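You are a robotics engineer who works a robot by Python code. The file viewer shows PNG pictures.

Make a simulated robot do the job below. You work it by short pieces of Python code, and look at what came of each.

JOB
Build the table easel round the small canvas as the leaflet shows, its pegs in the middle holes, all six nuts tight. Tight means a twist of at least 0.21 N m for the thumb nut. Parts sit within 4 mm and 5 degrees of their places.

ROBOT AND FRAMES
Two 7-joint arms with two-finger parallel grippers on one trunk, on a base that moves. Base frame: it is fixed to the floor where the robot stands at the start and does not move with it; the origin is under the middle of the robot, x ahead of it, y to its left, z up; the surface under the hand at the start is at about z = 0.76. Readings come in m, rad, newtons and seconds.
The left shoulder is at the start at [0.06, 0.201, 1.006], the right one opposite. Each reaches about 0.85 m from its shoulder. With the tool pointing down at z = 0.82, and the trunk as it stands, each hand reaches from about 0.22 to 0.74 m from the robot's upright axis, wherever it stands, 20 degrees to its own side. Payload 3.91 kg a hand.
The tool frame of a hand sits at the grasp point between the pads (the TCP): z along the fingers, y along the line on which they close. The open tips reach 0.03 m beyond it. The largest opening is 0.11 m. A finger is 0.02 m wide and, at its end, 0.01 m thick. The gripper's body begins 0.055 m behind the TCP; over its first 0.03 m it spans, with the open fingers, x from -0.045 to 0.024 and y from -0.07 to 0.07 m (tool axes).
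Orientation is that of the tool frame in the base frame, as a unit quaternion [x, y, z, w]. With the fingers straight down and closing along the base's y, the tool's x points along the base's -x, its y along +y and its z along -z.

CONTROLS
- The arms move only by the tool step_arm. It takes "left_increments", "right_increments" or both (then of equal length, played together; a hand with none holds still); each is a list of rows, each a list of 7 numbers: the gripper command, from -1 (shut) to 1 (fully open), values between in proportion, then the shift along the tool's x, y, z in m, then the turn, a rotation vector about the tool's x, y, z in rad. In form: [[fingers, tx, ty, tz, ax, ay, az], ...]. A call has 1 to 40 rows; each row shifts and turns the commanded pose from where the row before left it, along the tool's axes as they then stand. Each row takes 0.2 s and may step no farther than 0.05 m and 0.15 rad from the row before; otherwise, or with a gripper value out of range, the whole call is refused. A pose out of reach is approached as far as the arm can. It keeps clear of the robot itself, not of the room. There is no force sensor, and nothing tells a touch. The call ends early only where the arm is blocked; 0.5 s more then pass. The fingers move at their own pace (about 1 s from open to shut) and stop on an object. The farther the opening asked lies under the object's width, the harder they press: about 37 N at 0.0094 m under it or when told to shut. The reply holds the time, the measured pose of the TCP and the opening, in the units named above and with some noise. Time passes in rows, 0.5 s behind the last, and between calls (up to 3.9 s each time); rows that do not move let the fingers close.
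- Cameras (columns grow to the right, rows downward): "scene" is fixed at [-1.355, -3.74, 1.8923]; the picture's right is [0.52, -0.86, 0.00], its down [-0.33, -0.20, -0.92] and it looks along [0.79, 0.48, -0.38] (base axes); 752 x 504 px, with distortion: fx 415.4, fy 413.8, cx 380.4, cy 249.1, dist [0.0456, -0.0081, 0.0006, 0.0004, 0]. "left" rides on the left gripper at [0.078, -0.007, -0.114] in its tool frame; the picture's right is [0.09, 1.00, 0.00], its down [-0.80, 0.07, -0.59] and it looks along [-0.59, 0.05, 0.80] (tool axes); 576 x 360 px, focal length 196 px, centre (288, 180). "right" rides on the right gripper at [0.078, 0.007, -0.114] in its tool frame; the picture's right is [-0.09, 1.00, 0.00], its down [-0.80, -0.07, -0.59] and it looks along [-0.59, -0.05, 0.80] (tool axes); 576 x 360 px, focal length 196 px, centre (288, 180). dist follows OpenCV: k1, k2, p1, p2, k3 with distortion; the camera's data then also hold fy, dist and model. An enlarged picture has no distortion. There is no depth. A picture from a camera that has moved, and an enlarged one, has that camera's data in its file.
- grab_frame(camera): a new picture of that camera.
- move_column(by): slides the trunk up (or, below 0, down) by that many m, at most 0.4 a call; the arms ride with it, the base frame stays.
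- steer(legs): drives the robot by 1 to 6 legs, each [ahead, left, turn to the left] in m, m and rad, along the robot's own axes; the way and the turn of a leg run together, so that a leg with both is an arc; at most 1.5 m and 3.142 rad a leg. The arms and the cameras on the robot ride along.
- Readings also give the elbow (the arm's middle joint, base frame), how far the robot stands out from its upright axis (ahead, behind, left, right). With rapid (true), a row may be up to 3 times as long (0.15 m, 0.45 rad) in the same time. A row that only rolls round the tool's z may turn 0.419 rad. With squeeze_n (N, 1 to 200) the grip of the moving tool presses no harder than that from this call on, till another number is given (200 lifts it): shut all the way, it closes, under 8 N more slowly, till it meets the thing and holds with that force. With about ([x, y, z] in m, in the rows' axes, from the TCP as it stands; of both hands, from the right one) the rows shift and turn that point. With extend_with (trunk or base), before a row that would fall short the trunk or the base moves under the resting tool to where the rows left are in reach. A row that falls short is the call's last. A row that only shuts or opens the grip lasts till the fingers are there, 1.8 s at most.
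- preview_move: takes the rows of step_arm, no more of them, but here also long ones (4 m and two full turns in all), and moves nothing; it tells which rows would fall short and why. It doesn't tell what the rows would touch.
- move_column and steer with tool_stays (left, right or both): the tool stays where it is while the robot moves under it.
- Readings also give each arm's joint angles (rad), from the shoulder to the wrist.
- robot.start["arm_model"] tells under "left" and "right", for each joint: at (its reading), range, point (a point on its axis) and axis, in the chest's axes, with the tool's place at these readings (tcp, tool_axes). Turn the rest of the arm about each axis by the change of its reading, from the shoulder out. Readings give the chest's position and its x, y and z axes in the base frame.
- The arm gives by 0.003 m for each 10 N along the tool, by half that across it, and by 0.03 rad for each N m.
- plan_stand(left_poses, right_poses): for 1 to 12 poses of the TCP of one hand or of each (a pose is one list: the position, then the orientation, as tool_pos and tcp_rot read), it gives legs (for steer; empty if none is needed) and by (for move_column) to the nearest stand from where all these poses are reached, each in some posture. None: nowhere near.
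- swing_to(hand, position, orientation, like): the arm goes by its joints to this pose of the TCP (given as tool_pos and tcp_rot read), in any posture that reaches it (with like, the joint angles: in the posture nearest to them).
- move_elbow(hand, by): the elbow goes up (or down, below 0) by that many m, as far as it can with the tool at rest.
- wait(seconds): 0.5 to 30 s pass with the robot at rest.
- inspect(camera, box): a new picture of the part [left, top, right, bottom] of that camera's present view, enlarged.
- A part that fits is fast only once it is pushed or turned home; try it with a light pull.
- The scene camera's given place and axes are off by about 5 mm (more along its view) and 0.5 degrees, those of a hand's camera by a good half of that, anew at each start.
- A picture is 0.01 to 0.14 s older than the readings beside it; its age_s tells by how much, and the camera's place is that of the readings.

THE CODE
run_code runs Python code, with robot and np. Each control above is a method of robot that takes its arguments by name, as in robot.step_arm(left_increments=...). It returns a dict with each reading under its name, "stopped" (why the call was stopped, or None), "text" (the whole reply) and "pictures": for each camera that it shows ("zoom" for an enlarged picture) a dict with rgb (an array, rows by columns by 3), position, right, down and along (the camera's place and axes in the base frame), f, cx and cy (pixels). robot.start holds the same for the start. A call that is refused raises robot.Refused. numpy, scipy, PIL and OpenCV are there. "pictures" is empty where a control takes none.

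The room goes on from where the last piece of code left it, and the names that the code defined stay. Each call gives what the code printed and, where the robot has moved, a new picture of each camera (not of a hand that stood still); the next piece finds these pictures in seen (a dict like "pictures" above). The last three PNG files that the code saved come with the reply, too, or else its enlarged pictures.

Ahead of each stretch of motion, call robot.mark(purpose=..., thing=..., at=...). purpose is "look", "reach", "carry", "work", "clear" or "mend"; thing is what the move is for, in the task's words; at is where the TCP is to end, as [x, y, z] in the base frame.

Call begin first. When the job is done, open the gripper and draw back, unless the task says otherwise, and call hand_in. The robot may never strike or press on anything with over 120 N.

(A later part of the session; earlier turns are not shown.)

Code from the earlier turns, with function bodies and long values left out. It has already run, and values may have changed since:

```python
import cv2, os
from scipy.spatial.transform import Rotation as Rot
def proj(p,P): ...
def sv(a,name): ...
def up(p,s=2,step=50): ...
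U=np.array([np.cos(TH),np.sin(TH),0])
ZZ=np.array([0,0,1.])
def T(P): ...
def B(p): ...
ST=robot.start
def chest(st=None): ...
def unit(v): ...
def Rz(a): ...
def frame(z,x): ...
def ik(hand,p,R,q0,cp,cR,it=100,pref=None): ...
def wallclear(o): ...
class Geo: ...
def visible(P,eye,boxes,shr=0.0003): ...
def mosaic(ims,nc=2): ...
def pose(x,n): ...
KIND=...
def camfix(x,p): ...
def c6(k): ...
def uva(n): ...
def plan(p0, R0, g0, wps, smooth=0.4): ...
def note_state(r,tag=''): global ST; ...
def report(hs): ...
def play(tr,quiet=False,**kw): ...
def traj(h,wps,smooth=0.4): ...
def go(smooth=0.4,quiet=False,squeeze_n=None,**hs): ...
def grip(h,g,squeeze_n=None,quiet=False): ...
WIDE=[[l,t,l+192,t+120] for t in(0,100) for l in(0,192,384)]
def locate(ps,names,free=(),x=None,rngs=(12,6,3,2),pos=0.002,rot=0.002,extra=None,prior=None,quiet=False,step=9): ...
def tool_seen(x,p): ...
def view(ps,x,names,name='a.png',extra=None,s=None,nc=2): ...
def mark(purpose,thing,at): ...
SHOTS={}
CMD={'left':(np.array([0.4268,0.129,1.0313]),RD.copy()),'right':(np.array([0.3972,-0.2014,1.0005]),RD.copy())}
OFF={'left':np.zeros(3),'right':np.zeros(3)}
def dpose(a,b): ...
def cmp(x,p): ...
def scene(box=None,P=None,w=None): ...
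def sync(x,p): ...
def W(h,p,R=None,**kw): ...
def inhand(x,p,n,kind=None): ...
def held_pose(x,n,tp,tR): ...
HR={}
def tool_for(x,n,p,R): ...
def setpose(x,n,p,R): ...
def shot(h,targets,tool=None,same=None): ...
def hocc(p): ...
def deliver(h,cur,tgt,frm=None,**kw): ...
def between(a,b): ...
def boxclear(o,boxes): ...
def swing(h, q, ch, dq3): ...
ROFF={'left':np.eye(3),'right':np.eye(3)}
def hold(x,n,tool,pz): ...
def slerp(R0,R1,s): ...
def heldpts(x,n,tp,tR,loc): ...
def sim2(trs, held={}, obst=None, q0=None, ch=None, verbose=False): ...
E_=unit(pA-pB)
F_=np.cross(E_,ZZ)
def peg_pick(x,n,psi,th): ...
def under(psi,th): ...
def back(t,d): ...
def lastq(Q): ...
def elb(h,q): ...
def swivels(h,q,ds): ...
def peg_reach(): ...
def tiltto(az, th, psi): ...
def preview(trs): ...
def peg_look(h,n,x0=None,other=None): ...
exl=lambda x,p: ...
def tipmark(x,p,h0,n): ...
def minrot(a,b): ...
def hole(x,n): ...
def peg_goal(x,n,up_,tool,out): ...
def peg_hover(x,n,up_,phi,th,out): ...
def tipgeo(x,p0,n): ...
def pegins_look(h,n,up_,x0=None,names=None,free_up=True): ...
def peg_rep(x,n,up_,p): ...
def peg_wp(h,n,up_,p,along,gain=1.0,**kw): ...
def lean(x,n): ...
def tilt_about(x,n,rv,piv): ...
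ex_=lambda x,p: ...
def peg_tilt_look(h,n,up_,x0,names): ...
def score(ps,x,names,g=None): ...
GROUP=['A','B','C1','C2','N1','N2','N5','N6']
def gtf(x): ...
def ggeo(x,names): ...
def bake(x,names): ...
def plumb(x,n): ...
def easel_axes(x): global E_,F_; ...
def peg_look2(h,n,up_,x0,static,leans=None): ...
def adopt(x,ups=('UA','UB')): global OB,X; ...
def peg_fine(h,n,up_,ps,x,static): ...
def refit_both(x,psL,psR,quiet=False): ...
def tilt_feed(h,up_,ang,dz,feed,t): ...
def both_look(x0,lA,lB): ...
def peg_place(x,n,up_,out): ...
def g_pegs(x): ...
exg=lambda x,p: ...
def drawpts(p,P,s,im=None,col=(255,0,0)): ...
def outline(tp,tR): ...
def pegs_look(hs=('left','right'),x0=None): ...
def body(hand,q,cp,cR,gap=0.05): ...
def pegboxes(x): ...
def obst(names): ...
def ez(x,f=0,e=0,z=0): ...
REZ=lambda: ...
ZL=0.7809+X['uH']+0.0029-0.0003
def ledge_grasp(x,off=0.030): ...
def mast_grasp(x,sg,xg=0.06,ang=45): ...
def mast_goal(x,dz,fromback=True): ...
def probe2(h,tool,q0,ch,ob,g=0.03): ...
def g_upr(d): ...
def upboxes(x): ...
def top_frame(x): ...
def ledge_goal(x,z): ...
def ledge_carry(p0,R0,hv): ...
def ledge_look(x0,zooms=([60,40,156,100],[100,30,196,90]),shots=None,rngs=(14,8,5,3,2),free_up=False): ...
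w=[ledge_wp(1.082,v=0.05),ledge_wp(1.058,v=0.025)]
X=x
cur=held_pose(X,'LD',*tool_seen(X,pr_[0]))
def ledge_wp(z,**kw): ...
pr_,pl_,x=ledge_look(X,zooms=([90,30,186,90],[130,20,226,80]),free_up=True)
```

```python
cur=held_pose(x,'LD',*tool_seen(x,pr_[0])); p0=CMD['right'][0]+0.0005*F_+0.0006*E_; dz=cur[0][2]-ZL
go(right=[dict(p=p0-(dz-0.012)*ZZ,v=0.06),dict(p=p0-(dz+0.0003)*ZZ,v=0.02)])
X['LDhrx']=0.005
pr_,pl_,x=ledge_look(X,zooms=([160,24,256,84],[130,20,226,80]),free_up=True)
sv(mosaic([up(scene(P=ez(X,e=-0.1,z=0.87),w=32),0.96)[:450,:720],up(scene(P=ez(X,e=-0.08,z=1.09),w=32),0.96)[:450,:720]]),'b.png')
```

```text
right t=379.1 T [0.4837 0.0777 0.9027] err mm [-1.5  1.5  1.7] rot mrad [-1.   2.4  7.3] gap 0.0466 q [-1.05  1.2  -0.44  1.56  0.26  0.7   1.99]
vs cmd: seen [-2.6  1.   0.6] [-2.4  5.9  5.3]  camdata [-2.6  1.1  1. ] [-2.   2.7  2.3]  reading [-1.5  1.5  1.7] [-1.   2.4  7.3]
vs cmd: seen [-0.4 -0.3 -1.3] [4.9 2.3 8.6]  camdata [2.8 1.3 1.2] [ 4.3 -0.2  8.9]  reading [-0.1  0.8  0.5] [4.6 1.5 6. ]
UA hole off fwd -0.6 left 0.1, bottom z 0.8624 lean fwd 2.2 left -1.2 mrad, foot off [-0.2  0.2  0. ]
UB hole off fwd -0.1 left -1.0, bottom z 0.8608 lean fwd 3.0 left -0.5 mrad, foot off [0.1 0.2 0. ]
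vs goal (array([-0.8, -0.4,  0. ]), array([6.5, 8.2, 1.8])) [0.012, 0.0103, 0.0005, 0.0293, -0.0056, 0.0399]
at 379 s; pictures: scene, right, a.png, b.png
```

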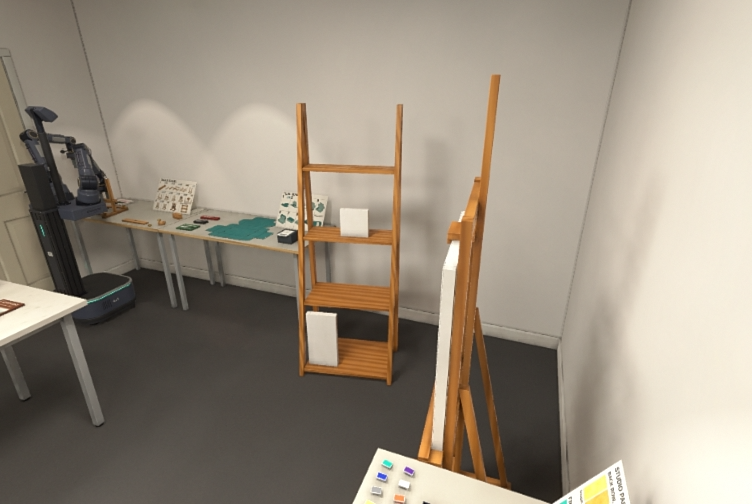

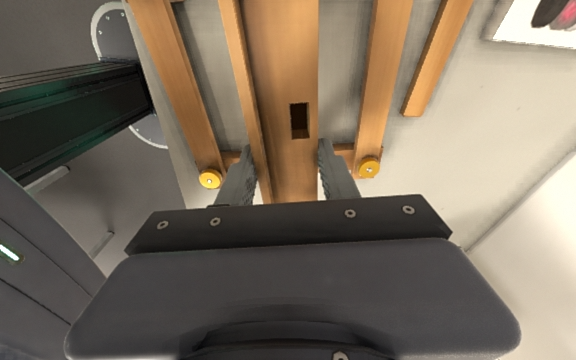

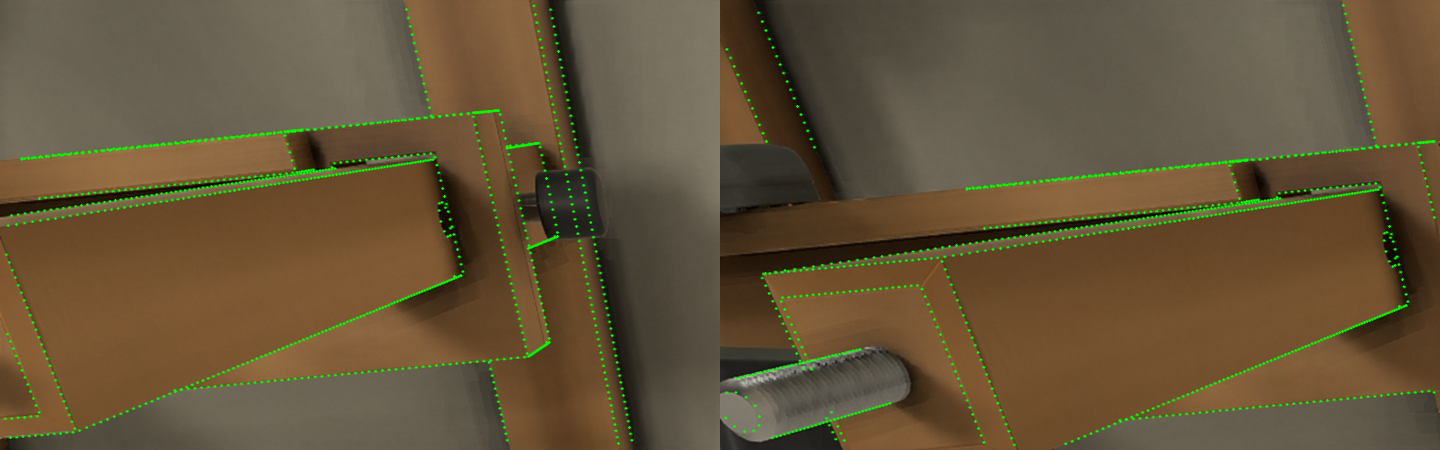

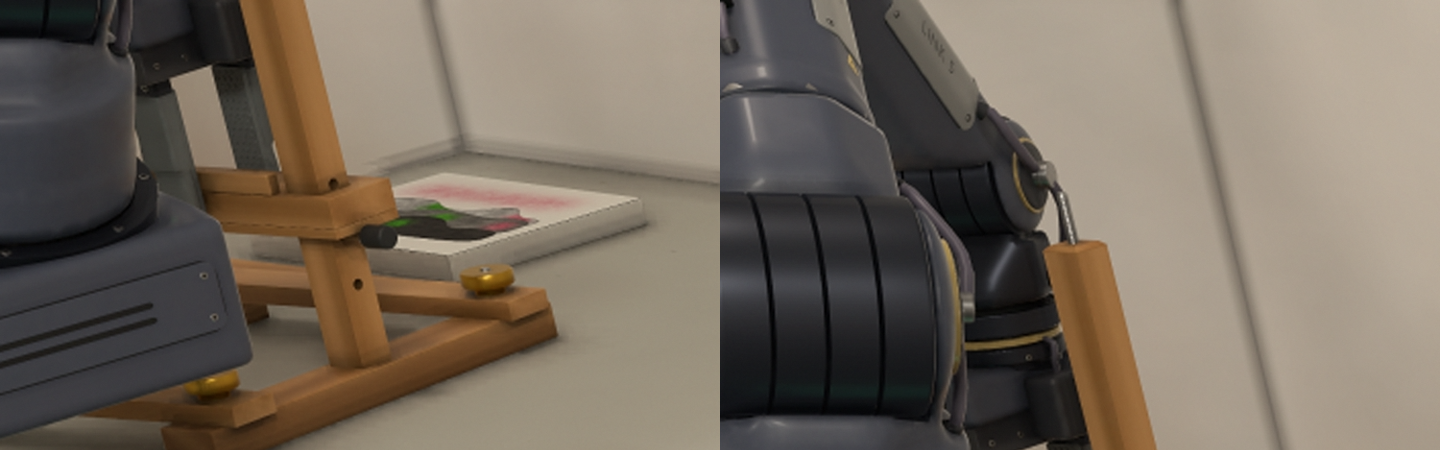

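```python
mark('clear','ledge',CMD['right'][0]+0.04*ZZ)
grip('right',0.064)
X['LDhrx']=0.005; setpose(X,'LD',*ledge_goal(X,ZL)); X['LDu']=x['LDu'] if False else X['LDu']
setpose(X,'LD',ez(X,z=ZL),REZ())
pr_=shot('right',WIDE); pl_=shot('left',WIDE); pl2=shot('left',[[160,24,256,84],[100,30,196,90]],same=pl_[0])
pri={'LDu':.0007,'LDv':.0007,'LDz':.0005,'LDa':.004,'LDr':.004,'LDp':.004,'UAr':.01,'UAp':.01,'P1o':.002,'Gu':.001,'Gv':.001,'Ga':.002}
x=locate(pr_+pl_+pl2,['M','CV'],list(pri),prior=pri,extra=lambda x,p:ggeo(x,GROUP+['UA','UB','LD'])+g_pegs(x).at(*gtf(x)))
x=bake(x,GROUP+['UA','UB','LD']); print(dpose(pose(x,'LD'),(ez(x,z=ZL),REZ())),lean(x,'UA'))
view(pl2,x,GROUP+['UA','UB','LD'],'a.png',extra=lambda x,p:g_pegs(x))
X=x; sync(x,pl_[0]); sync(x,pr_[0]); ch=chest(); easel_axes(X)
pL,RL=CMD['left']; pR,RR=CMD['right']
def side(th,az=90):  # tool pointing toward azimuth az, th below horizontal, camera on its left (toward the robot for az=90)
    d=Rz(az)@U; z=np.cos(np.radians(th))*d-np.sin(np.radians(th))*ZZ; return frame(z,np.cross(ZZ,d))
waitR=(B([0.33,-0.33,0.93]),side(45,80))
wr=[dict(p=pR+0.045*ZZ,v=0.1),dict(p=pR+0.07*ZZ-0.10*F_,v=0.15),dict(p=B([0.36,-0.10,0.98]),R=slerp(RR,waitR[1],0.4),g=0.05),dict(p=waitR[0],R=waitR[1],g=0.04)]
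gM=mast_grasp(X,1,0.06,50)
wl=[dict(t=1.2),dict(p=B([0.62,0.31,1.14]),R=slerp(RL,gM[1],0.25)),dict(p=B([0.66,0.25,0.98]),R=slerp(RL,gM[1],0.7)),W('left',*back(gM,0.10),g=0.042),W('left',*back(gM,0.045),v=0.1)]
trs={'left':traj('left',wl,0.6),'right':traj('right',wr,0.5)}
OB1=obst(['LD','CV','TB','K'])
Q=sim2(trs,obst=OB1); preview(trs)
for h in trs: print(' '.join('%.3f'%boxclear(body(h,qq[h],*ch,0.04),upboxes(X))[0] for qq in Q))
q,s=probe2('left',gM,Q[-1]['left'],ch,OB1); print(s)
hold(X,'M',gM,pose(X,'M'))
```

```text
right t=379.8 T [0.483  0.0777 0.902 ] err mm [-2.2  1.5  1. ] rot mrad [-0.9  5.2  7.3] gap 0.0636 q [-1.05  1.2  -0.44  1.56  0.27  0.7   1.99]
fit n=2772 med|r|=0.28 in1px=0.86 s229rx=-0.0012(0.0005) s229ry=0.0001(0.0005) s229rz=-0.0015(0.0005) s229tx=-0.0011(0.0002) s229ty=-0.0011(0.0002) s229tz=0.0014(0.0001) s230rx=0.0001(0.0005) s230ry=-0.0009(0.0006) s230rz=0.0013(0.0005) s230tx=-0.0009(0.0003) s230ty=-0.0009(0.0003) s230tz=0.0009(0.0001) LDu=0.4731(0.0001) LDv=0.1050(0.0001) LDz=0.8603(0.0001) LDa=-1.3963(0.0005) LDr=-0.0034(0.0013) LDp=0.0007(0.0014) UAr=0.0009(0.0008) UAp=-1.5701(0.0006) P1o=0.0150(0.0001) Gu=-0.0005(0.0001) Gv=-0.0006(0.0001) Ga=-0.0002(0.0005)
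(array([ 1. , -0.5, -0.9]), array([0.1, 3.5, 5.2])) lean fwd 0.7 left -0.6 mrad, foot off [-0.2  0.2  0. ]
rows 25 ik 0.0070 max dq 0.79 | left wall 0.023 elbow/left@9; left leaflet 0.256 fore@20; left z 0.081 box@24; left obst 0.024 fing/18@24; right wall 0.251 cam/left@0; right leaflet 0.327 fing@0; right z 0.174 hous@18; right obst 0.004 wrist/3@0; arms 0.121 upper-cam@8
  q end {'left': array([ 0.21,  1.31,  0.37,  1.33, -1.54,  1.39, -0.54]), 'right': array([ 1.96,  0.93,  1.24,  2.27, -0.65,  0.86, -0.12])}
every row is in reach
0.102 0.102 0.102 0.102 0.102 0.102 0.103 0.106 0.114 0.130 0.143 0.149 0.143 0.138 0.134 0.122 0.103 0.085 0.069 0.054 0.044 0.036 0.030 0.028 0.027
0.004 0.007 0.009 0.009 0.013 0.030 0.028 0.037 0.052 0.076 0.105 0.131 0.156 0.188 0.221 0.254 0.285 0.306 0.314 0.314 0.314 0.314 0.314 0.314 0.314
e 0.0000 q [ 0.26  1.36  0.33  1.3  -1.59  1.33 -0.54] wall 0.105 elbow/left obst 0.016 fing/18 z 0.046 elbow [0.48 0.24 1.19]
at 380 s; pictures: scene, right, a.png
```

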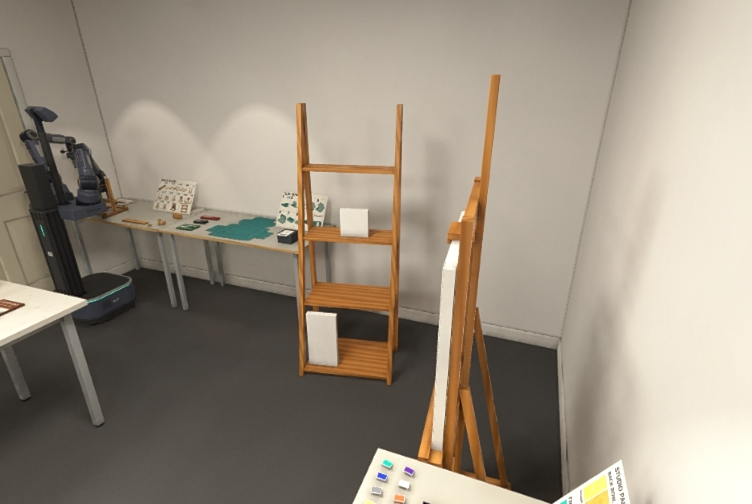

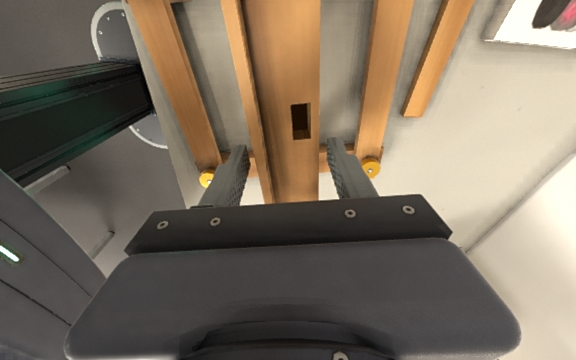

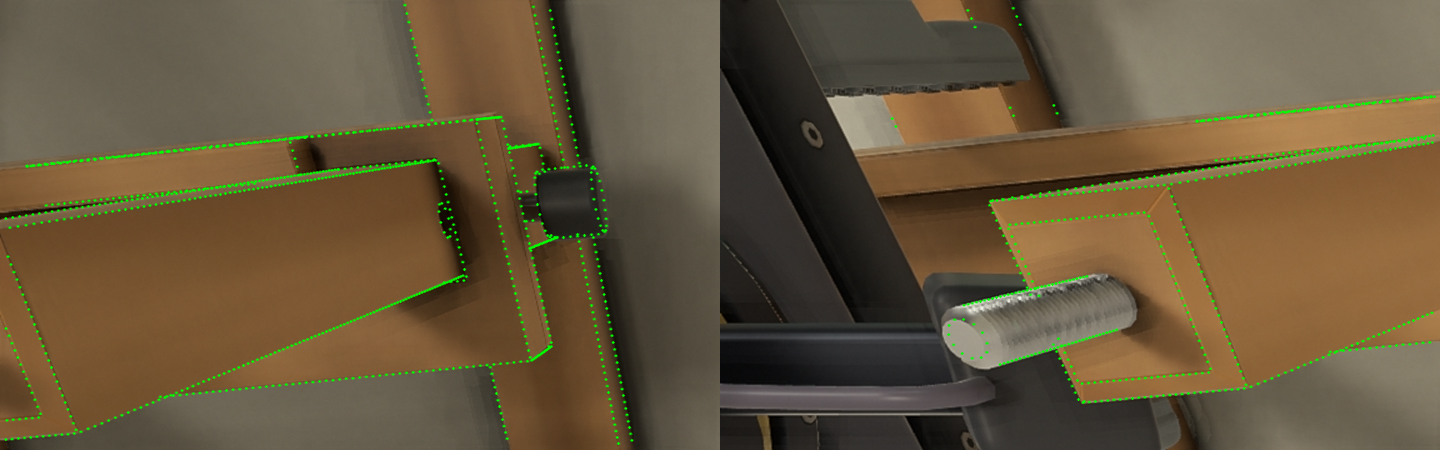

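```python
def trace(h,tr,q0=None,ob=None,ch_=None,g=0.04,show=True):
    q=np.array(ST[h+'_joint angles'] if q0 is None else q0,float); c_=ch_ or chest(); m=0; em=0; w=(9,''); o=(9,''); qs=[]
    for i,(p,R,gg) in enumerate(tr):
        qn,e=ik(h,p,R,q,*c_); m=max(m,abs(qn-q).max()); em=max(em,e); q=qn; b=body(h,q,*c_,max(gg,0.02)); qs.append(q)
        wc=wallclear(b); w=min(w,(wc[0],wc[1]+'@%d'%i))
        if ob is not None: oc=boxclear(b,ob); o=min(o,(oc[0],oc[1]+'@%d'%i))
    qs=np.array(qs)
    if show: print(h,len(tr),'e %.4f dq %.2f wall %.3f %s obst %.3f %s'%(em,m,*w,*o),'q',q.round(2),'q4max %.2f |q7|max %.2f q2min %.2f'%(qs[:,3].max(),abs(qs[:,6]).max(),qs[:,1].min()),elb(h,q).round(2) if ch_ is None else '')
    return qs
UO=upboxes(X)
for ang in(50,55):
  gM=mast_grasp(X,1,0.06,ang)
  for v1,s1,v2,s2 in((0.22,0.15,0.17,0.6),(0.22,0.4,0.2,0.85),(0.18,0.1,0.13,0.4),(0.26,0.5,0.24,1.0)):
    wl=[dict(p=B([0.58,v1,1.19]),R=slerp(RL,gM[1],s1)),dict(p=B([0.66,v2,1.0]),R=slerp(RL,gM[1],s2)),W('left',*back(gM,0.10),g=0.042),W('left',*gM,v=0.1)]
    trace('left',traj('left',wl,0.6),ob=UO)
for wp,u1 in(((0.37,-0.36,0.90),0.42),((0.39,-0.34,0.88),0.43)):
    waitR=(B(wp),side(45,80))
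    wr=[dict(p=pR+0.045*ZZ,v=0.1),dict(p=pR+0.075*ZZ-0.11*F_,v=0.15),dict(p=B([0.385,-0.05,0.96]),R=slerp(RR,waitR[1],0.1)),dict(p=B([u1,-0.2,0.91]),R=slerp(RR,waitR[1],0.45),g=0.05),dict(p=waitR[0],R=waitR[1],g=0.04)]
    qs=trace('right',traj('right',wr,0.5),ob=UO)
    print(' '.join('%.3f'%boxclear(body('right',q,*ch,0.06),OB1)[0] for q in qs))
```

```text
left 22 e 0.0002 dq 0.12 wall 0.040 elbow/left@3 obst 0.020 fore/1@21 q [ 0.27  1.36  0.34  1.3  -1.6   1.33 -0.54] q4max 1.61 |q7|max 0.54 q2min 0.16 [0.48 0.24 1.19]
left 22 e 0.0001 dq 0.11 wall 0.039 elbow/left@3 obst 0.019 fore/1@21 q [ 0.29  1.37  0.39  1.3  -1.64  1.36 -0.55] q4max 1.61 |q7|max 0.57 q2min 0.16 [0.48 0.25 1.18]
left 26 e 0.0001 dq 0.11 wall 0.043 elbow/left@3 obst 0.020 fore/1@25 q [ 0.25  1.35  0.32  1.3  -1.58  1.32 -0.54] q4max 1.62 |q7|max 0.54 q2min 0.16 [0.48 0.24 1.19]
left 24 e 0.0001 dq 0.09 wall 0.036 elbow/left@4 obst 0.018 fore/0@23 q [ 0.31  1.37  0.41  1.3  -1.66  1.38 -0.55] q4max 1.61 |q7|max 0.74 q2min 0.16 [0.48 0.25 1.18]
left 22 e 0.0002 dq 0.12 wall 0.040 elbow/left@3 obst 0.022 fore/1@21 q [ 0.31  1.32  0.37  1.33 -1.58  1.27 -0.58] q4max 1.61 |q7|max 0.58 q2min 0.16 [0.47 0.26 1.2 ]
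left 22 e 0.0001 dq 0.10 wall 0.039 elbow/left@3 obst 0.022 fore/1@20 q [ 0.33  1.33  0.41  1.33 -1.61  1.3  -0.58] q4max 1.61 |q7|max 0.59 q2min 0.16 [0.47 0.26 1.19]
left 25 e 0.0001 dq 0.11 wall 0.043 elbow/left@3 obst 0.022 fore/1@24 q [ 0.3   1.32  0.36  1.33 -1.56  1.26 -0.58] q4max 1.62 |q7|max 0.58 q2min 0.16 [0.47 0.25 1.2 ]
left 24 e 0.0001 dq 0.08 wall 0.036 elbow/left@4 obst 0.022 fore/1@22 q [ 0.35  1.33  0.43  1.33 -1.62  1.31 -0.58] q4max 1.61 |q7|max 0.77 q2min 0.16 [0.47 0.27 1.19]
right 22 e 0.0002 dq 0.46 wall 0.251 cam/left@0 obst 0.004 wrist/3@0 q [ 1.8   1.01  1.14  2.08 -0.66  0.89 -0.15] q4max 2.44 |q7|max 2.09 q2min 0.57 [ 0.08 -0.57  1.19]
0.004 0.004 0.009 0.009 0.013 0.028 0.032 0.034 0.040 0.047 0.056 0.077 0.097 0.108 0.095 0.089 0.086 0.083 0.081 0.079 0.077 0.077
right 22 e 0.0002 dq 0.39 wall 0.251 cam/left@0 obst 0.004 wrist/3@0 q [ 1.68  1.05  1.05  2.07 -0.69  0.8  -0.1 ] q4max 2.41 |q7|max 2.09 q2min 0.58 [ 0.11 -0.58  1.17]
0.004 0.005 0.009 0.009 0.013 0.029 0.032 0.034 0.040 0.047 0.055 0.075 0.094 0.109 0.094 0.086 0.079 0.073 0.067 0.061 0.058 0.057
at 380 s; pictures: none, as the robot has not moved
```

```python
def elbow_top(h,q,c_=None):
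    c_=c_ or chest(); best=None
    for d in np.arange(-1.2,1.21,0.1):
        qq=swing(h,np.array(q),c_,d); qq=qq[0] if isinstance(qq,tuple) else qq
        z=body(h,qq,*c_)['elbow'][0][0][2]
        if best is None or z>best[0]: best=(z,qq)
    return best[1]
gM=mast_grasp(X,1,0.06,50); hold(X,'M',gM,pose(X,'M'))
wl1=[dict(p=B([0.58,0.22,1.19]),R=slerp(RL,gM[1],0.15)),dict(p=B([0.655,0.17,1.0]),R=slerp(RL,gM[1],0.7)),W('left',*back(gM,0.13),g=0.042)]
qs=trace('left',traj('left',wl1,0.6),ob=UO); qt=elbow_top('left',qs[-1]); print(qt.round(2),elb('left',qt))
qs=trace('left',plan(*back(gM,0.13),0.04,[dict(p=gM[0],v=0.1)]),q0=qt,ob=UO); qg=qs[-1]
def mast_goal(x,dz,fromback=True):
    hR=HR['M']; pl,Rl=pose(x,'LD'); e=-Rl[:,0]; e=unit(e-ZZ*e[2])
    for sx in(1,-1):
        for sy in(1,-1):
            R=np.stack([sx*ZZ,sy*e,np.cross(sx*ZZ,sy*e)],1); tz=(R@hR.T)[:,2]
            if tz[2]<0 and (tz@F_<0)==fromback: return pl+Rl@np.array([0,x['mO'],x['lH']])+ZZ*(x['mL']/2+dz)-R[:,2]*x['mH']/2,R
hM=tool_for(X,'M',*mast_goal(X,0.008)); print(T(hM[0]),T(hM[1].T).round(2),np.degrees(np.linalg.norm(Rot.from_matrix(gM[1].T@hM[1]).as_rotvec())))
MPTS=np.c_[np.linspace(-0.1212,0.1212,13),np.zeros(13),np.full(13,0.0057)]
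def mast_carry(p0,R0,hM):
    return [dict(p=p0+0.03*ZZ,v=0.1),dict(p=B([0.66,0.20,0.90]),R=slerp(R0,hM[1],0.3)),dict(p=B([0.62,0.14,0.99]),R=slerp(R0,hM[1],0.8)),W('left',hM[0]+0.04*F_+0.025*ZZ,hM[1]),W('left',hM[0]+0.01*ZZ,hM[1],v=0.1),W('left',*hM,v=0.06)]
tr={'left':plan(*gM,0.024,mast_carry(*gM,hM),0.6),'right':[(*waitR,0.04)]}
Q=sim2(tr,{'left':('M',MPTS,0.012)},obst=OB1,q0={'left':qg,'right':np.array([1.68,1.05,1.05,2.07,-0.69,0.8,-0.1])})
print(np.array([q['left'] for q in Q])[::2].round(2))
print(' '.join('%.3f'%boxclear(body('left',q['left'],*ch,0.024),UO)[0] for q in Q))
print(' '.join('%.3f'%boxclear({'h':(heldpts(X,'M',p,R,MPTS),0.012)},OB1)[0] for p,R,g in tr['left']))
```

```text
left 17 e 0.0002 dq 0.12 wall 0.040 elbow/left@3 obst 0.057 upper/1@16 q [ 0.11  1.24  0.47  1.34 -1.46  1.54 -0.54] q4max 1.61 |q7|max 0.54 q2min 0.16 [0.47 0.21 1.24]
[-0.31  1.19 -0.23  1.34 -0.9   1.14 -0.71] [0.4487 0.0819 1.2896]
left 9 e 0.0000 dq 0.03 wall 0.164 fing/left@8 obst 0.054 fore/3@0 q [-0.14  1.36 -0.31  1.3  -1.    0.93 -0.66] q4max 1.35 |q7|max 0.70 q2min 1.20 [0.48 0.11 1.22]
[0.5138 0.1117 0.9729] [[ 0.63  0.11 -0.77]
 [ 0.17 -0.98  0.  ]
 [-0.75 -0.13 -0.64]] 115.92248347798662
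rows 23 ik 0.0001 max dq 0.18 | left held-own 0.030 held-box@1; left held z -0.004 @0; left wall 0.081 elbow/left@21; left leaflet 0.257 held@4; left z 0.049 box@0; left obst -0.004 held/16@22; right wall 0.478 box/back@0; right leaflet 0.305 fing@0; right z 0.124 hous@0; right obst 0.064 fing/19@0; arms 0.287 upper-upper@1
  q end {'left': array([ 0.26,  1.06,  0.47,  1.31, -0.38,  1.74, -2.52]), 'right': array([ 1.68,  1.05,  1.05,  2.07, -0.69,  0.8 , -0.1 ])}
[[-0.14  1.35 -0.31  1.3  -1.    0.93 -0.66]
 [-0.14  1.28 -0.29  1.34 -0.99  0.95 -0.74]
 [-0.09  1.16 -0.17  1.33 -0.92  1.   -1.02]
 [-0.01  1.09 -0.02  1.26 -0.81  1.12 -1.38]
 [ 0.05  1.06  0.11  1.19 -0.71  1.25 -1.68]
 [ 0.11  1.05  0.21  1.13 -0.62  1.4  -1.93]
 [ 0.14  1.07  0.3   1.04 -0.54  1.58 -2.15]
 [ 0.16  1.1   0.36  0.96 -0.47  1.76 -2.34]
 [ 0.19  1.1   0.43  1.02 -0.41  1.85 -2.48]
 [ 0.23  1.08  0.47  1.17 -0.38  1.84 -2.54]
 [ 0.26  1.06  0.47  1.29 -0.37  1.76 -2.52]
 [ 0.26  1.06  0.47  1.31 -0.38  1.74 -2.52]]
0.062 0.064 0.068 0.072 0.075 0.082 0.089 0.096 0.101 0.105 0.108 0.105 0.101 0.096 0.091 0.090 0.090 0.084 0.074 0.068 0.065 0.063 0.063
0.031 0.029 0.026 0.034 0.038 0.042 0.050 0.058 0.065 0.073 0.080 0.076 0.077 0.085 0.094 0.086 0.062 0.040 0.022 0.010 0.003 -0.001 -0.003
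at 380 s; pictures: none, as the robot has not moved
```

```python
waitR=(B([0.39,-0.34,0.88]),side(45,80))
wr=[dict(p=pR+0.045*ZZ,v=0.1),dict(p=pR+0.075*ZZ-0.11*F_,v=0.15),dict(p=B([0.385,-0.05,0.96]),R=slerp(RR,waitR[1],0.1)),dict(p=B([0.43,-0.2,0.91]),R=slerp(RR,waitR[1],0.45),g=0.05),dict(p=waitR[0],R=waitR[1],g=0.04)]
trs={'left':traj('left',[dict(t=1.6)]+wl1,0.6),'right':traj('right',wr,0.5)}
Q=sim2(trs,obst=OB1); preview(trs)
print(' '.join('%.3f'%between(body('left',qq['left'],*ch,0.036),body('right',qq['right'],*ch,0.06))[0] for qq in Q))
mark('reach','mast',gM[0])
play(trs)
print(T(np.array(ST['left_elbow'])))
r=robot.move_elbow(hand='left',by=0.05); note_state(r,'elbow'); print(r['stopped'],r['text'][:200]); report(['left']); print(T(np.array(ST['left_elbow'])))
pl_=shot('left',WIDE); pr_=shot('right',WIDE)
x=locate(pl_,GROUP+['LD','M','CV','UA','UB'],uva('M')+uva('CV'),rngs=(20,12,6,3,2),pos=0.003,prior={'Mu':.002,'Mv':.002,'Ma':.005,'CVu':.002,'CVv':.002,'CVa':.005}); cmp(x,pl_[0])
view([pl_[0],pl_[1],pl_[2],pl_[4]],x,GROUP+['LD','M','CV','UA','UB'],'a.png')
```

```text
rows 25 ik 0.0002 max dq 0.39 | left wall 0.040 elbow/left@11; left leaflet 0.238 fore@24; left z 0.146 box@24; left obst 0.057 upper/1@24; right wall 0.251 cam/left@0; right leaflet 0.268 fing@14; right z 0.124 hous@21; right obst 0.004 wrist/3@0; arms 0.131 upper-cam@7
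  q end {'left': array([ 0.11,  1.24,  0.47,  1.34, -1.46,  1.54, -0.54]), 'right': array([ 1.68,  1.05,  1.05,  2.07, -0.69,  0.8 , -0.1 ])}
every row is in reach
0.152 0.146 0.137 0.135 0.141 0.153 0.139 0.131 0.134 0.149 0.172 0.202 0.237 0.277 0.287 0.287 0.287 0.287 0.287 0.287 0.287 0.287 0.287 0.287 0.287
left t=386.3 T [0.6384 0.1637 0.8903] err mm [ 1.5  2.5 -0.9] rot mrad [ 7.  -0.2  8.6] gap 0.0421 q [ 0.1   1.23  0.44  1.35 -1.44  1.52 -0.54]
right t=386.3 T [ 0.3897 -0.3404  0.8824] err mm [-0.3 -0.4  2.4] rot mrad [-3.9  0.9  5.6] gap 0.0406 q [ 1.64  0.98  0.98  2.08 -0.59  0.74 -0.18]
[0.4717 0.2248 1.231 ]
None time_s: 387.4
left_tool_pos: [0.5973, 0.2776, 0.8913]
left_tcp_rot: [0.581, 0.738, 0.213, -0.269]
left_finger_gap: 0.0421
left_joint angles: [-0.166, 1.173, -0.005, 1.344, -1.098, 1.257, -0.621]
left_
left t=387.4 T [0.638  0.1635 0.8913] err mm [1.2 2.4 0.1] rot mrad [ 7.  -1.1 11.2] gap 0.0421 q [-0.17  1.17 -0.    1.34 -1.1   1.26 -0.62]
[0.4663 0.1484 1.2788]
fit n=911 med|r|=0.33 in1px=0.87 s232rx=-0.0001(0.0004) s232ry=-0.0005(0.0005) s232rz=-0.0012(0.0005) s232tx=0.0009(0.0001) s232ty=0.0022(0.0001) s232tz=-0.0002(0.0001) Mu=0.6334(0.0001) Mv=0.2049(0.0003) Ma=1.6192(0.0009) CVu=0.7474(0.0001) CVv=0.2522(0.0001) CVa=-1.5650(0.0011)
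vs cmd: seen [-0.3  1.3 -0.9] [ 6.8 -1.6 10. ]  camdata [2.8 3.  1.2] [ 4.6 -1.2 10.8]  reading [1.2 2.4 0.1] [ 7.  -1.1 11.2]
at 387 s; pictures: scene, right, left, a.png
```

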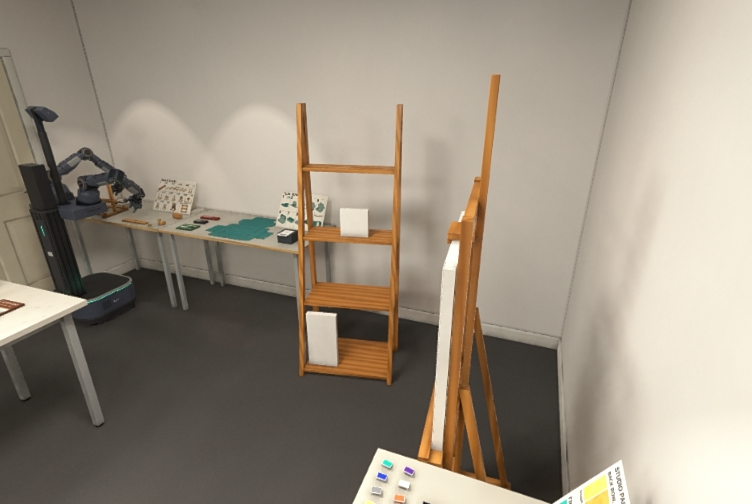

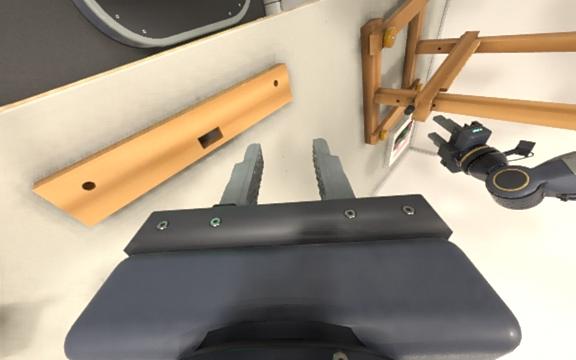

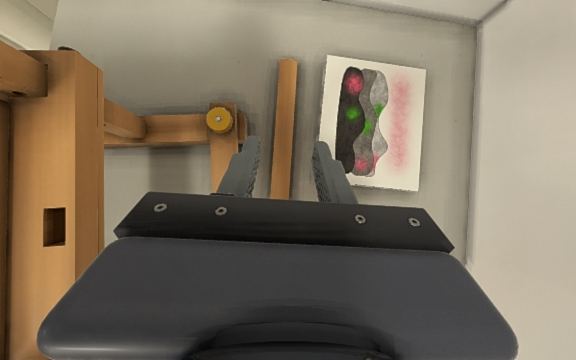

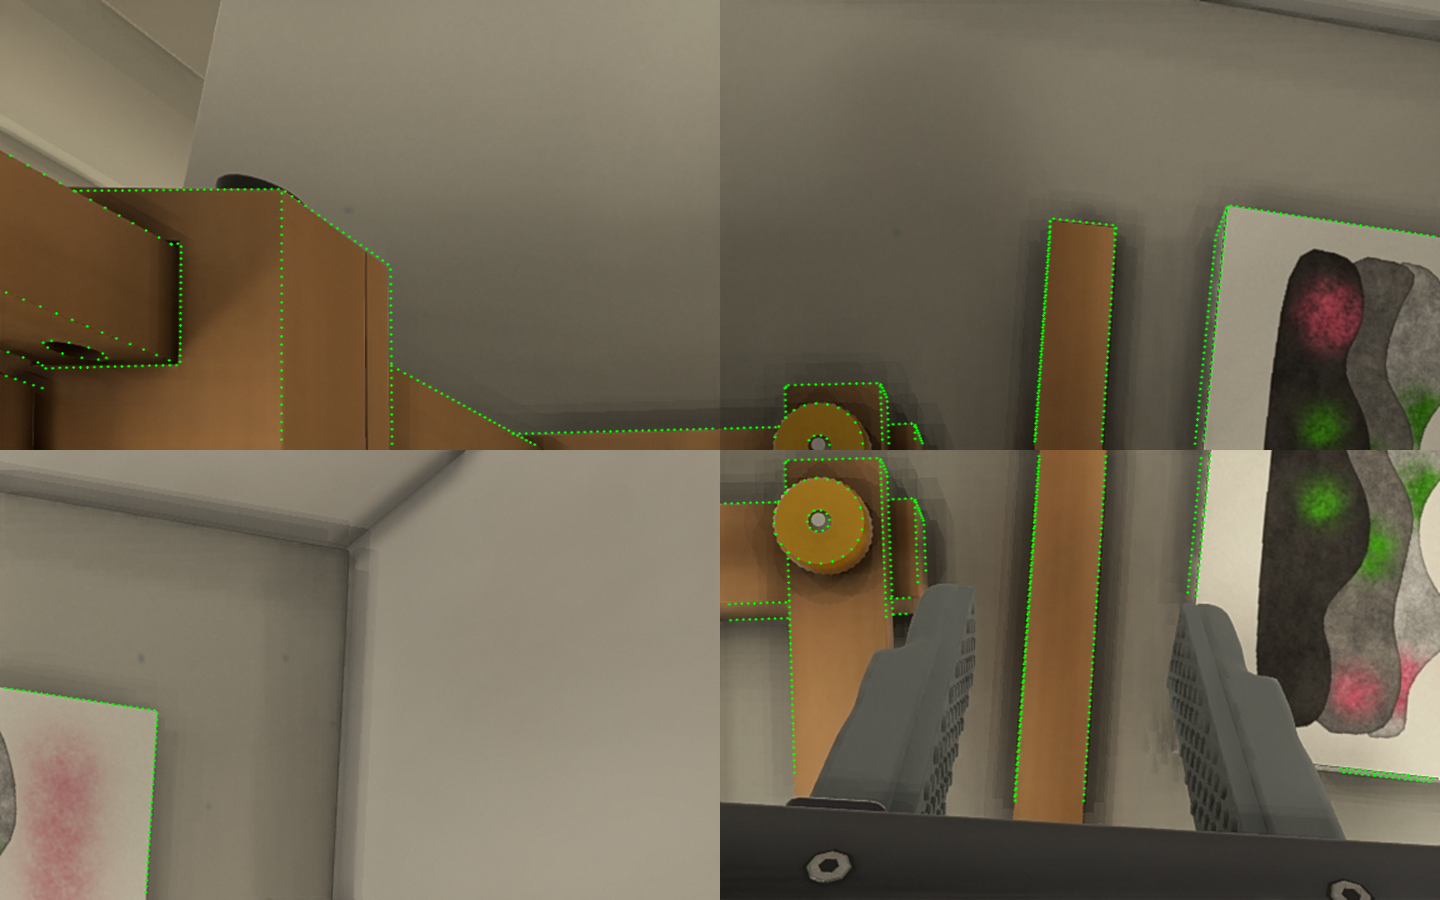

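```python
X=x; sync(x,pl_[0])
pm,Rm=pose(X,'M'); eL=pm+Rm[:,0]*0.121+ZZ*0.006; eR=pm-Rm[:,0]*0.121+ZZ*0.006
a_=shot('left',[(eL,40)],same=pl_[0])[0]
def crop(p,P,w,s):
    q=proj(camfix(X,p),P)[0]; l,t=int(q[0]-w/2),int(q[1]-w*5/16); l=max(0,min(l,576-w)); t=max(0,min(t,360-w*5//8))
    return cv2.resize(p['rgb'][t:t+w*5//8,l:l+w],(720,450),interpolation=cv2.INTER_CUBIC)
ims=[up(a_,1.25),crop(SHOTS['s213'][5],eR,160,1)]
for k in list(SHOTS)[::-1]:
    for p in SHOTS[k]:
        if len(ims)>=6 or k in('s232','s213'): continue
        q,z=proj(camfix(X,p),eL)
        if 0<z<0.33 and 30<q[0]<546 and 30<q[1]<330 and visible(eL[None],p['position'],hocc(p))[0] and p['f']>500 and k not in [i for i in globals().get('_used',[])]:
            ims.append(crop(p,eL,128,1)); _used=globals().get('_used',[])+[k]; print(k,z); break
_used=[]
sv(mosaic([np.clip(i.astype(float)*1.4,0,255).astype(np.uint8) for i in ims]),'a.png')
```

```text
s234 0.26944030416982095
s45 0.13465042209060674
s38 0.15207132539943446
s37 0.15321303155939975
at 387 s; pictures: a.png
```

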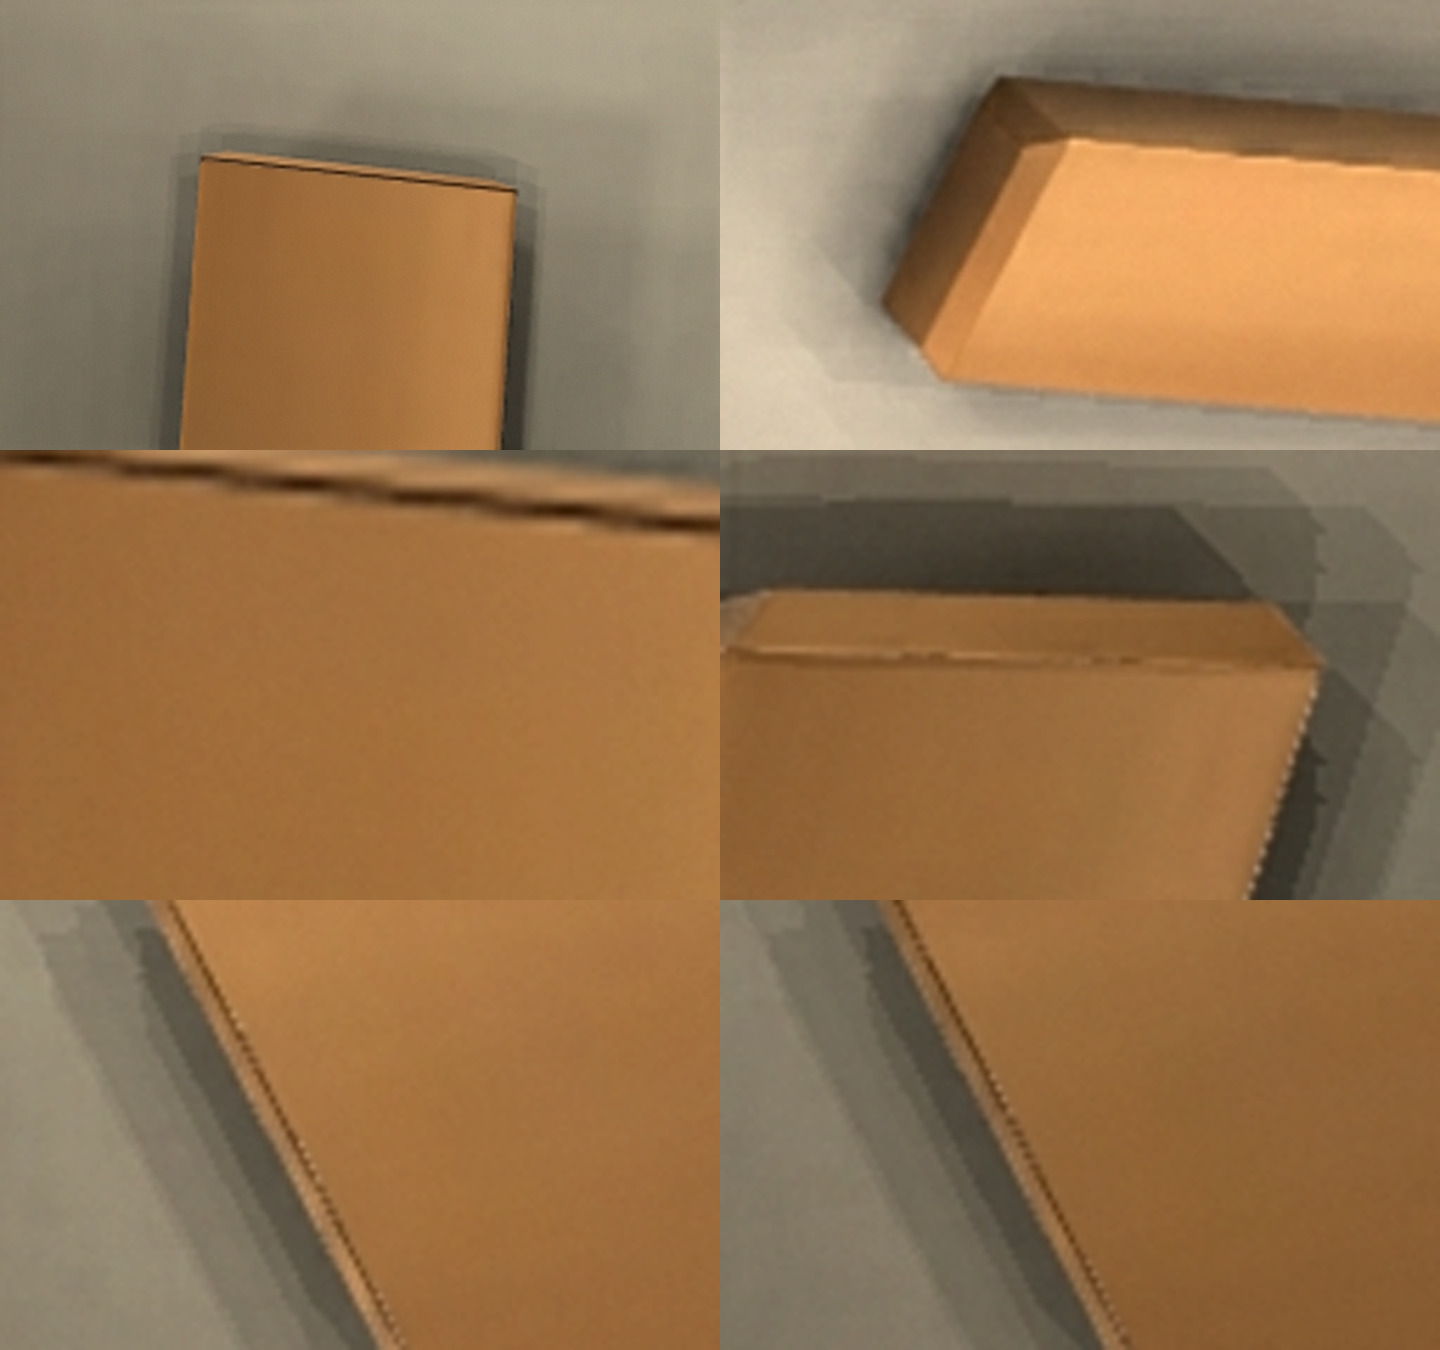

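```python
def g_mast(d):
    L=d['mL']/2; c=0.0023; w=d['mW']/2; h=d['mH']
    g=Geo().add_box((-L+c,L-c),(-w,w),(0,h))
    for sg in(1,-1):
        g.add_box(sorted((sg*(L-c),sg*L)),(-w+c,w-c),(c,h-c),False)
        P=[np.array([sg*L,a*(w-c),b]) for a,b in((1,c),(1,h-c),(-1,h-c),(-1,c))]
        for i in range(4): g.seg.append((P[i],P[(i+1)%4]))
    return g
KIND['M']=g_mast
y=dict(X); y['mL']=0.2455
ps=SHOTS['s213'][4:6]+SHOTS['s45']+[pl_[1],pl_[4],a_]
y=locate(SHOTS['s213'][4:6]+[pl_[0],pl_[1],pl_[4],pl_[5],a_],['M','C2','CV'],uva('M')+['mL','mW','mH'],x=y,pos=0.0005,rot=0.0005,rngs=(8,4,2),prior={'mW':.0003,'mH':.0003})
view([a_,SHOTS['s213'][5]],y,['M'],'a.png')
for k in uva('M')+['mL','mW','mH']: X[k]=y[k]
gM=mast_grasp(X,1,0.062,50)
trs={'left':traj('left',[W('left',*back(gM,0.03),v=0.15),W('left',*gM,v=0.06,g=0.038)],0.4)}
Q=sim2(trs,obst=obst(['LD','CV']))
```

```text
fit n=907 med|r|=0.32 in1px=0.83 s213rx=-0.0029(0.0002) s213ry=0.0023(0.0002) s213rz=0.0008(0.0002) s213tx=0.0003(0.0001) s213ty=0.0021(0.0001) s213tz=-0.0012(0.0002) s232rx=-0.0000(0.0002) s232ry=-0.0005(0.0002) s232rz=-0.0011(0.0002) s232tx=0.0009(0.0001) s232ty=0.0022(0.0001) s232tz=-0.0003(0.0001) Mu=0.6335(0.0000) Mv=0.2057(0.0001) Ma=1.6193(0.0004) mL=0.2443(0.0002) mW=0.0236(0.0000) mH=0.0114(0.0001)
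rows 8 ik 0.0002 max dq 0.05 | left wall 0.165 fing/left@7; left leaflet 0.240 fore@0; left z 0.047 box@7; left obst 0.012 fing/18@7; right wall 0.478 box/back@0; right leaflet 0.305 fing@0; right z 0.124 hous@0; right obst 0.274 fing/14@0; arms 0.287 upper-upper@0
  q end {'left': array([ 0.  ,  1.33, -0.1 ,  1.3 , -1.23,  1.04, -0.59]), 'right': array([ 1.63,  0.99,  0.97,  2.08, -0.6 ,  0.74, -0.18])}
at 387 s; pictures: a.png
```

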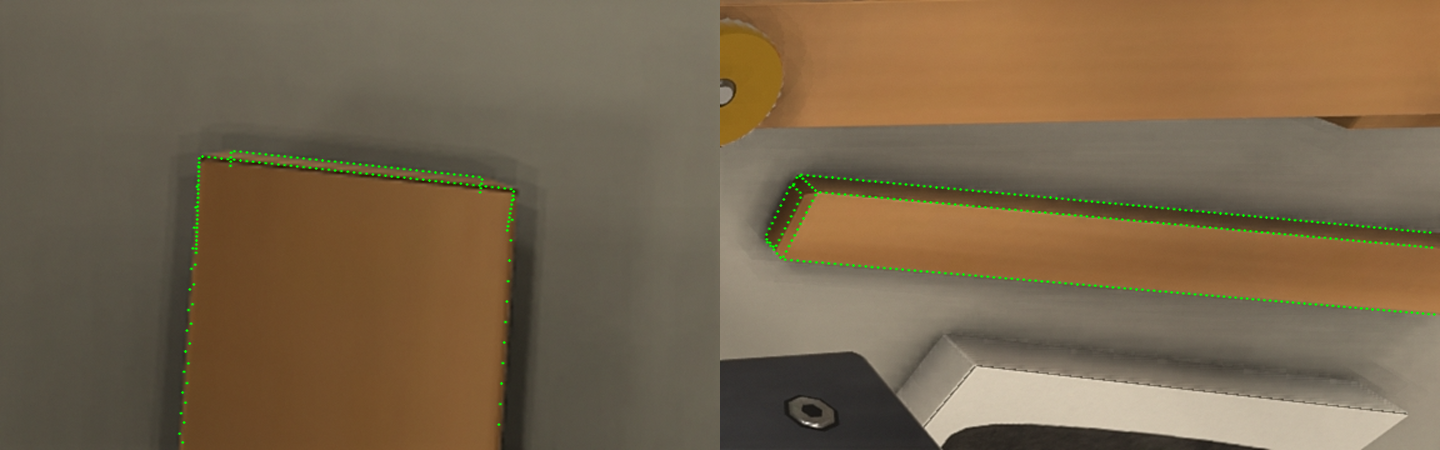

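```python
play(trs)
pl_=shot('left',WIDE)
x=locate(pl_,GROUP+['LD','M','CV','UA','UB'],[],rngs=(12,6,3,2),quiet=True); cmp(x,pl_[0]); e=dpose(tool_seen(x,pl_[0]),gM); print(e)
if abs(e[0]).max()<2.2:
    grip('left',0.0)
    pl_=shot('left',WIDE)
    x=locate(pl_,GROUP+['LD','M','CV','UA','UB'],uva('M'),rngs=(12,6,3,2),prior={'Mu':.002,'Mv':.001,'Ma':.01}); cmp(x,pl_[0])
    hold(x,'M',tool_seen(x,pl_[0]),pose(x,'M')); X=x; sync(x,pl_[0]); print([round(X[k],4) for k in c6('Mh')],HR['M'].round(4))
view([pl_[1],pl_[4]],x,GROUP+['LD','M','CV','UA','UB'],'a.png')
hM=tool_for(X,'M',*mast_goal(X,0.007))
trs={'left':traj('left',mast_carry(*CMD['left'],hM),0.6)}
Q=sim2(trs,{'left':('M',MPTS,0.012)},obst=OB1); preview(trs)
print(' '.join('%.3f'%boxclear(body('left',q['left'],*ch,0.024),UO)[0] for q in Q))
```

```text
left t=389.3 T [0.6331 0.2492 0.7908] err mm [ 1.2  5.9 -1.1] rot mrad [5.  0.8 7.6] gap 0.0384 q [ 0.    1.32 -0.11  1.3  -1.22  1.03 -0.6 ]
vs cmd: seen [-0.6  3.9 -0.9] [4.5 0.5 6.4]  camdata [ 2.3  5.3 -0.1] [2.1 2.1 6.3]  reading [ 1.2  5.9 -1.1] [5.  0.8 7.6]
(array([-0.3,  2.6, -0.1]), array([-2.3,  2.1, -3.6]))
rows 23 ik 0.0001 max dq 0.18 | left held-own 0.029 held-box@14; left held z -0.003 @0; left wall 0.066 elbow/left@21; left leaflet 0.258 held@4; left z 0.050 box@0; left obst -0.004 held/16@22; right wall 0.478 box/back@0; right leaflet 0.305 fing@0; right z 0.124 hous@0; right obst 0.064 fing/19@0; arms 0.287 upper-upper@1
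  q end {'left': array([ 0.35,  1.11,  0.63,  1.32, -0.48,  1.78, -2.44]), 'right': array([ 1.63,  0.99,  0.97,  2.07, -0.6 ,  0.74, -0.18])}
every row is in reach
0.043 0.045 0.050 0.058 0.064 0.072 0.080 0.088 0.094 0.097 0.099 0.097 0.093 0.087 0.083 0.081 0.081 0.082 0.073 0.068 0.064 0.063 0.063
at 389 s; pictures: scene, left, a.png
```

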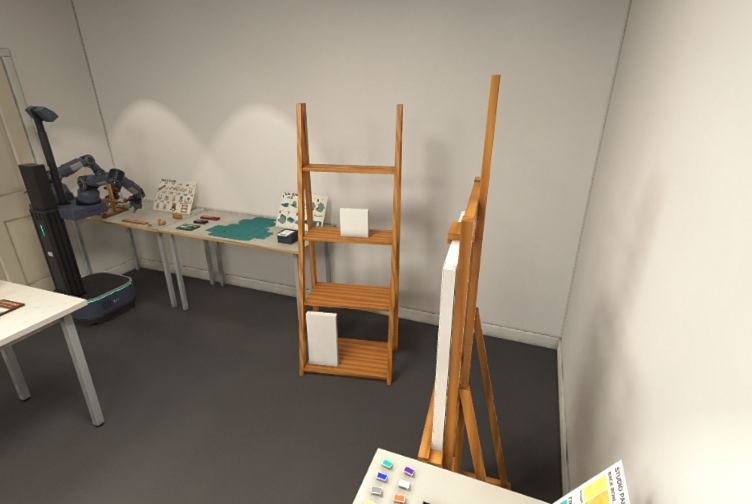

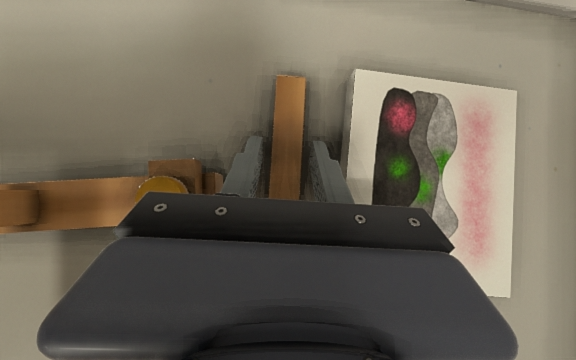

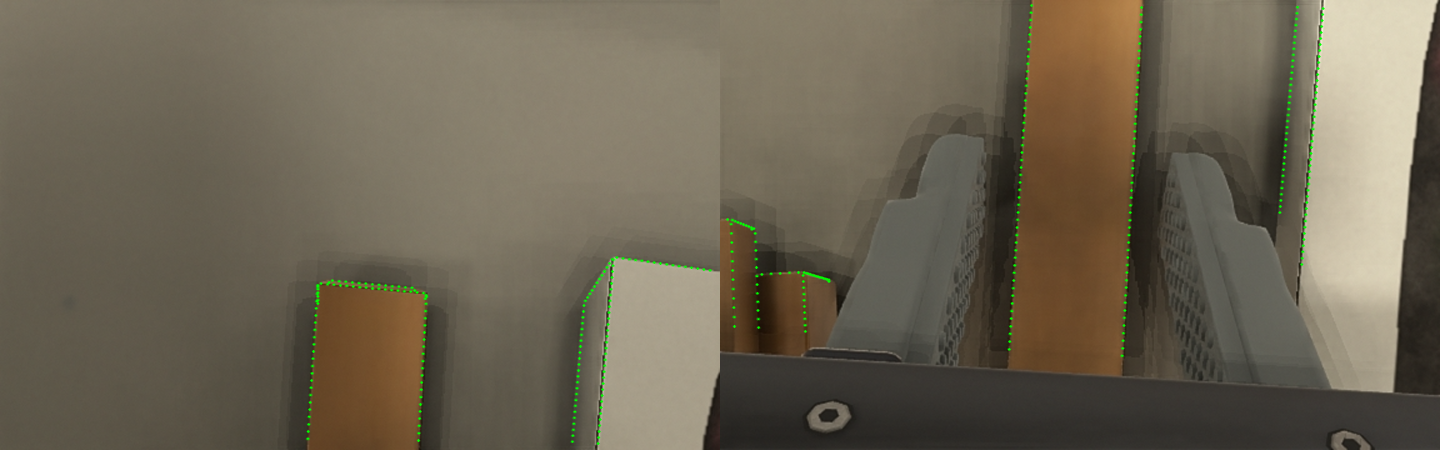

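```python
sync(x,pl_[0])
grip('left',0.0)
pl_=shot('left',WIDE)
x=locate(pl_,GROUP+['LD','M','CV','UA','UB'],uva('M'),rngs=(12,6,3,2),prior={'Mu':.002,'Mv':.001,'Ma':.01}); cmp(x,pl_[0])
hold(x,'M',tool_seen(x,pl_[0]),pose(x,'M')); X=x; print([round(X[k],4) for k in c6('Mh')],HR['M'].round(4))
OFF['left']=B([-0.0005,0.001,-0.0008]); ROFF['left']=Rot.from_rotvec(B([0.003,0,0.006])).as_matrix()
hM=tool_for(X,'M',*mast_goal(X,0.008))
trs={'left':traj('left',mast_carry(*CMD['left'],hM),0.6)}
mark('carry','mast',hM[0])
if ST['left_finger_gap']>0.021 and ST['left_finger_gap']<0.025:
    tr=trs['left']; play({'left':tr[:13]})
    p_=shot('left',[WIDE[1],WIDE[4]]); sc=score(p_,X,None,inhand(X,p_[0],'M')); print('in hand',sc)
    if sc>0.55: play({'left':tr[13:]})
    pl_=shot('left',WIDE); exm=lambda x,p:inhand(x,pl_[0],'M')
    view([pl_[1],pl_[4]],X,GROUP+['LD','UA','UB'],'a.png',extra=exm)
```

```text
left t=390.1 T [0.6336 0.2465 0.7922] err mm [1.7 3.2 0.3] rot mrad [3.4 2.7 6.6] gap 0.0229 q [ 0.    1.32 -0.11  1.3  -1.22  1.04 -0.6 ]
fit n=427 med|r|=0.31 in1px=0.94 s236rx=-0.0001(0.0006) s236ry=-0.0001(0.0004) s236rz=-0.0005(0.0002) s236tx=0.0003(0.0001) s236ty=-0.0010(0.0001) s236tz=0.0007(0.0000) Mu=0.6336(0.0002) Mv=0.2057(0.0001) Ma=1.6234(0.0018)
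vs cmd: seen [-0.5  2.9 -0.3] [3.3 2.6 6.2]  camdata [2.6 5.  1. ] [3.9 0.9 8.2]  reading [1.7 3.2 0.3] [3.4 2.7 6.6]
[0, 0, 0, np.float64(-0.0513), np.float64(0.0005), np.float64(-0.0016)] [[ 0.7681 -0.0089  0.6402]
 [-0.008  -1.     -0.0044]
 [ 0.6402 -0.0018 -0.7682]]
left t=393.5 T [0.6331 0.162  0.9623] err mm [ 1.2  4.3 -1.1] rot mrad [ 3.5 -4.7  3.6] gap 0.0229 q [ 0.22  1.09  0.45  1.04 -0.65  1.61 -2.11]
in hand 0.8875
left t=396.0 T [0.5156 0.1122 0.972 ] err mm [ 0.7  1.4 -2.2] rot mrad [9.  2.7 8.1] gap 0.0229 q [ 0.35  1.11  0.63  1.31 -0.47  1.78 -2.44]
at 396 s; pictures: scene, left, a.png
```

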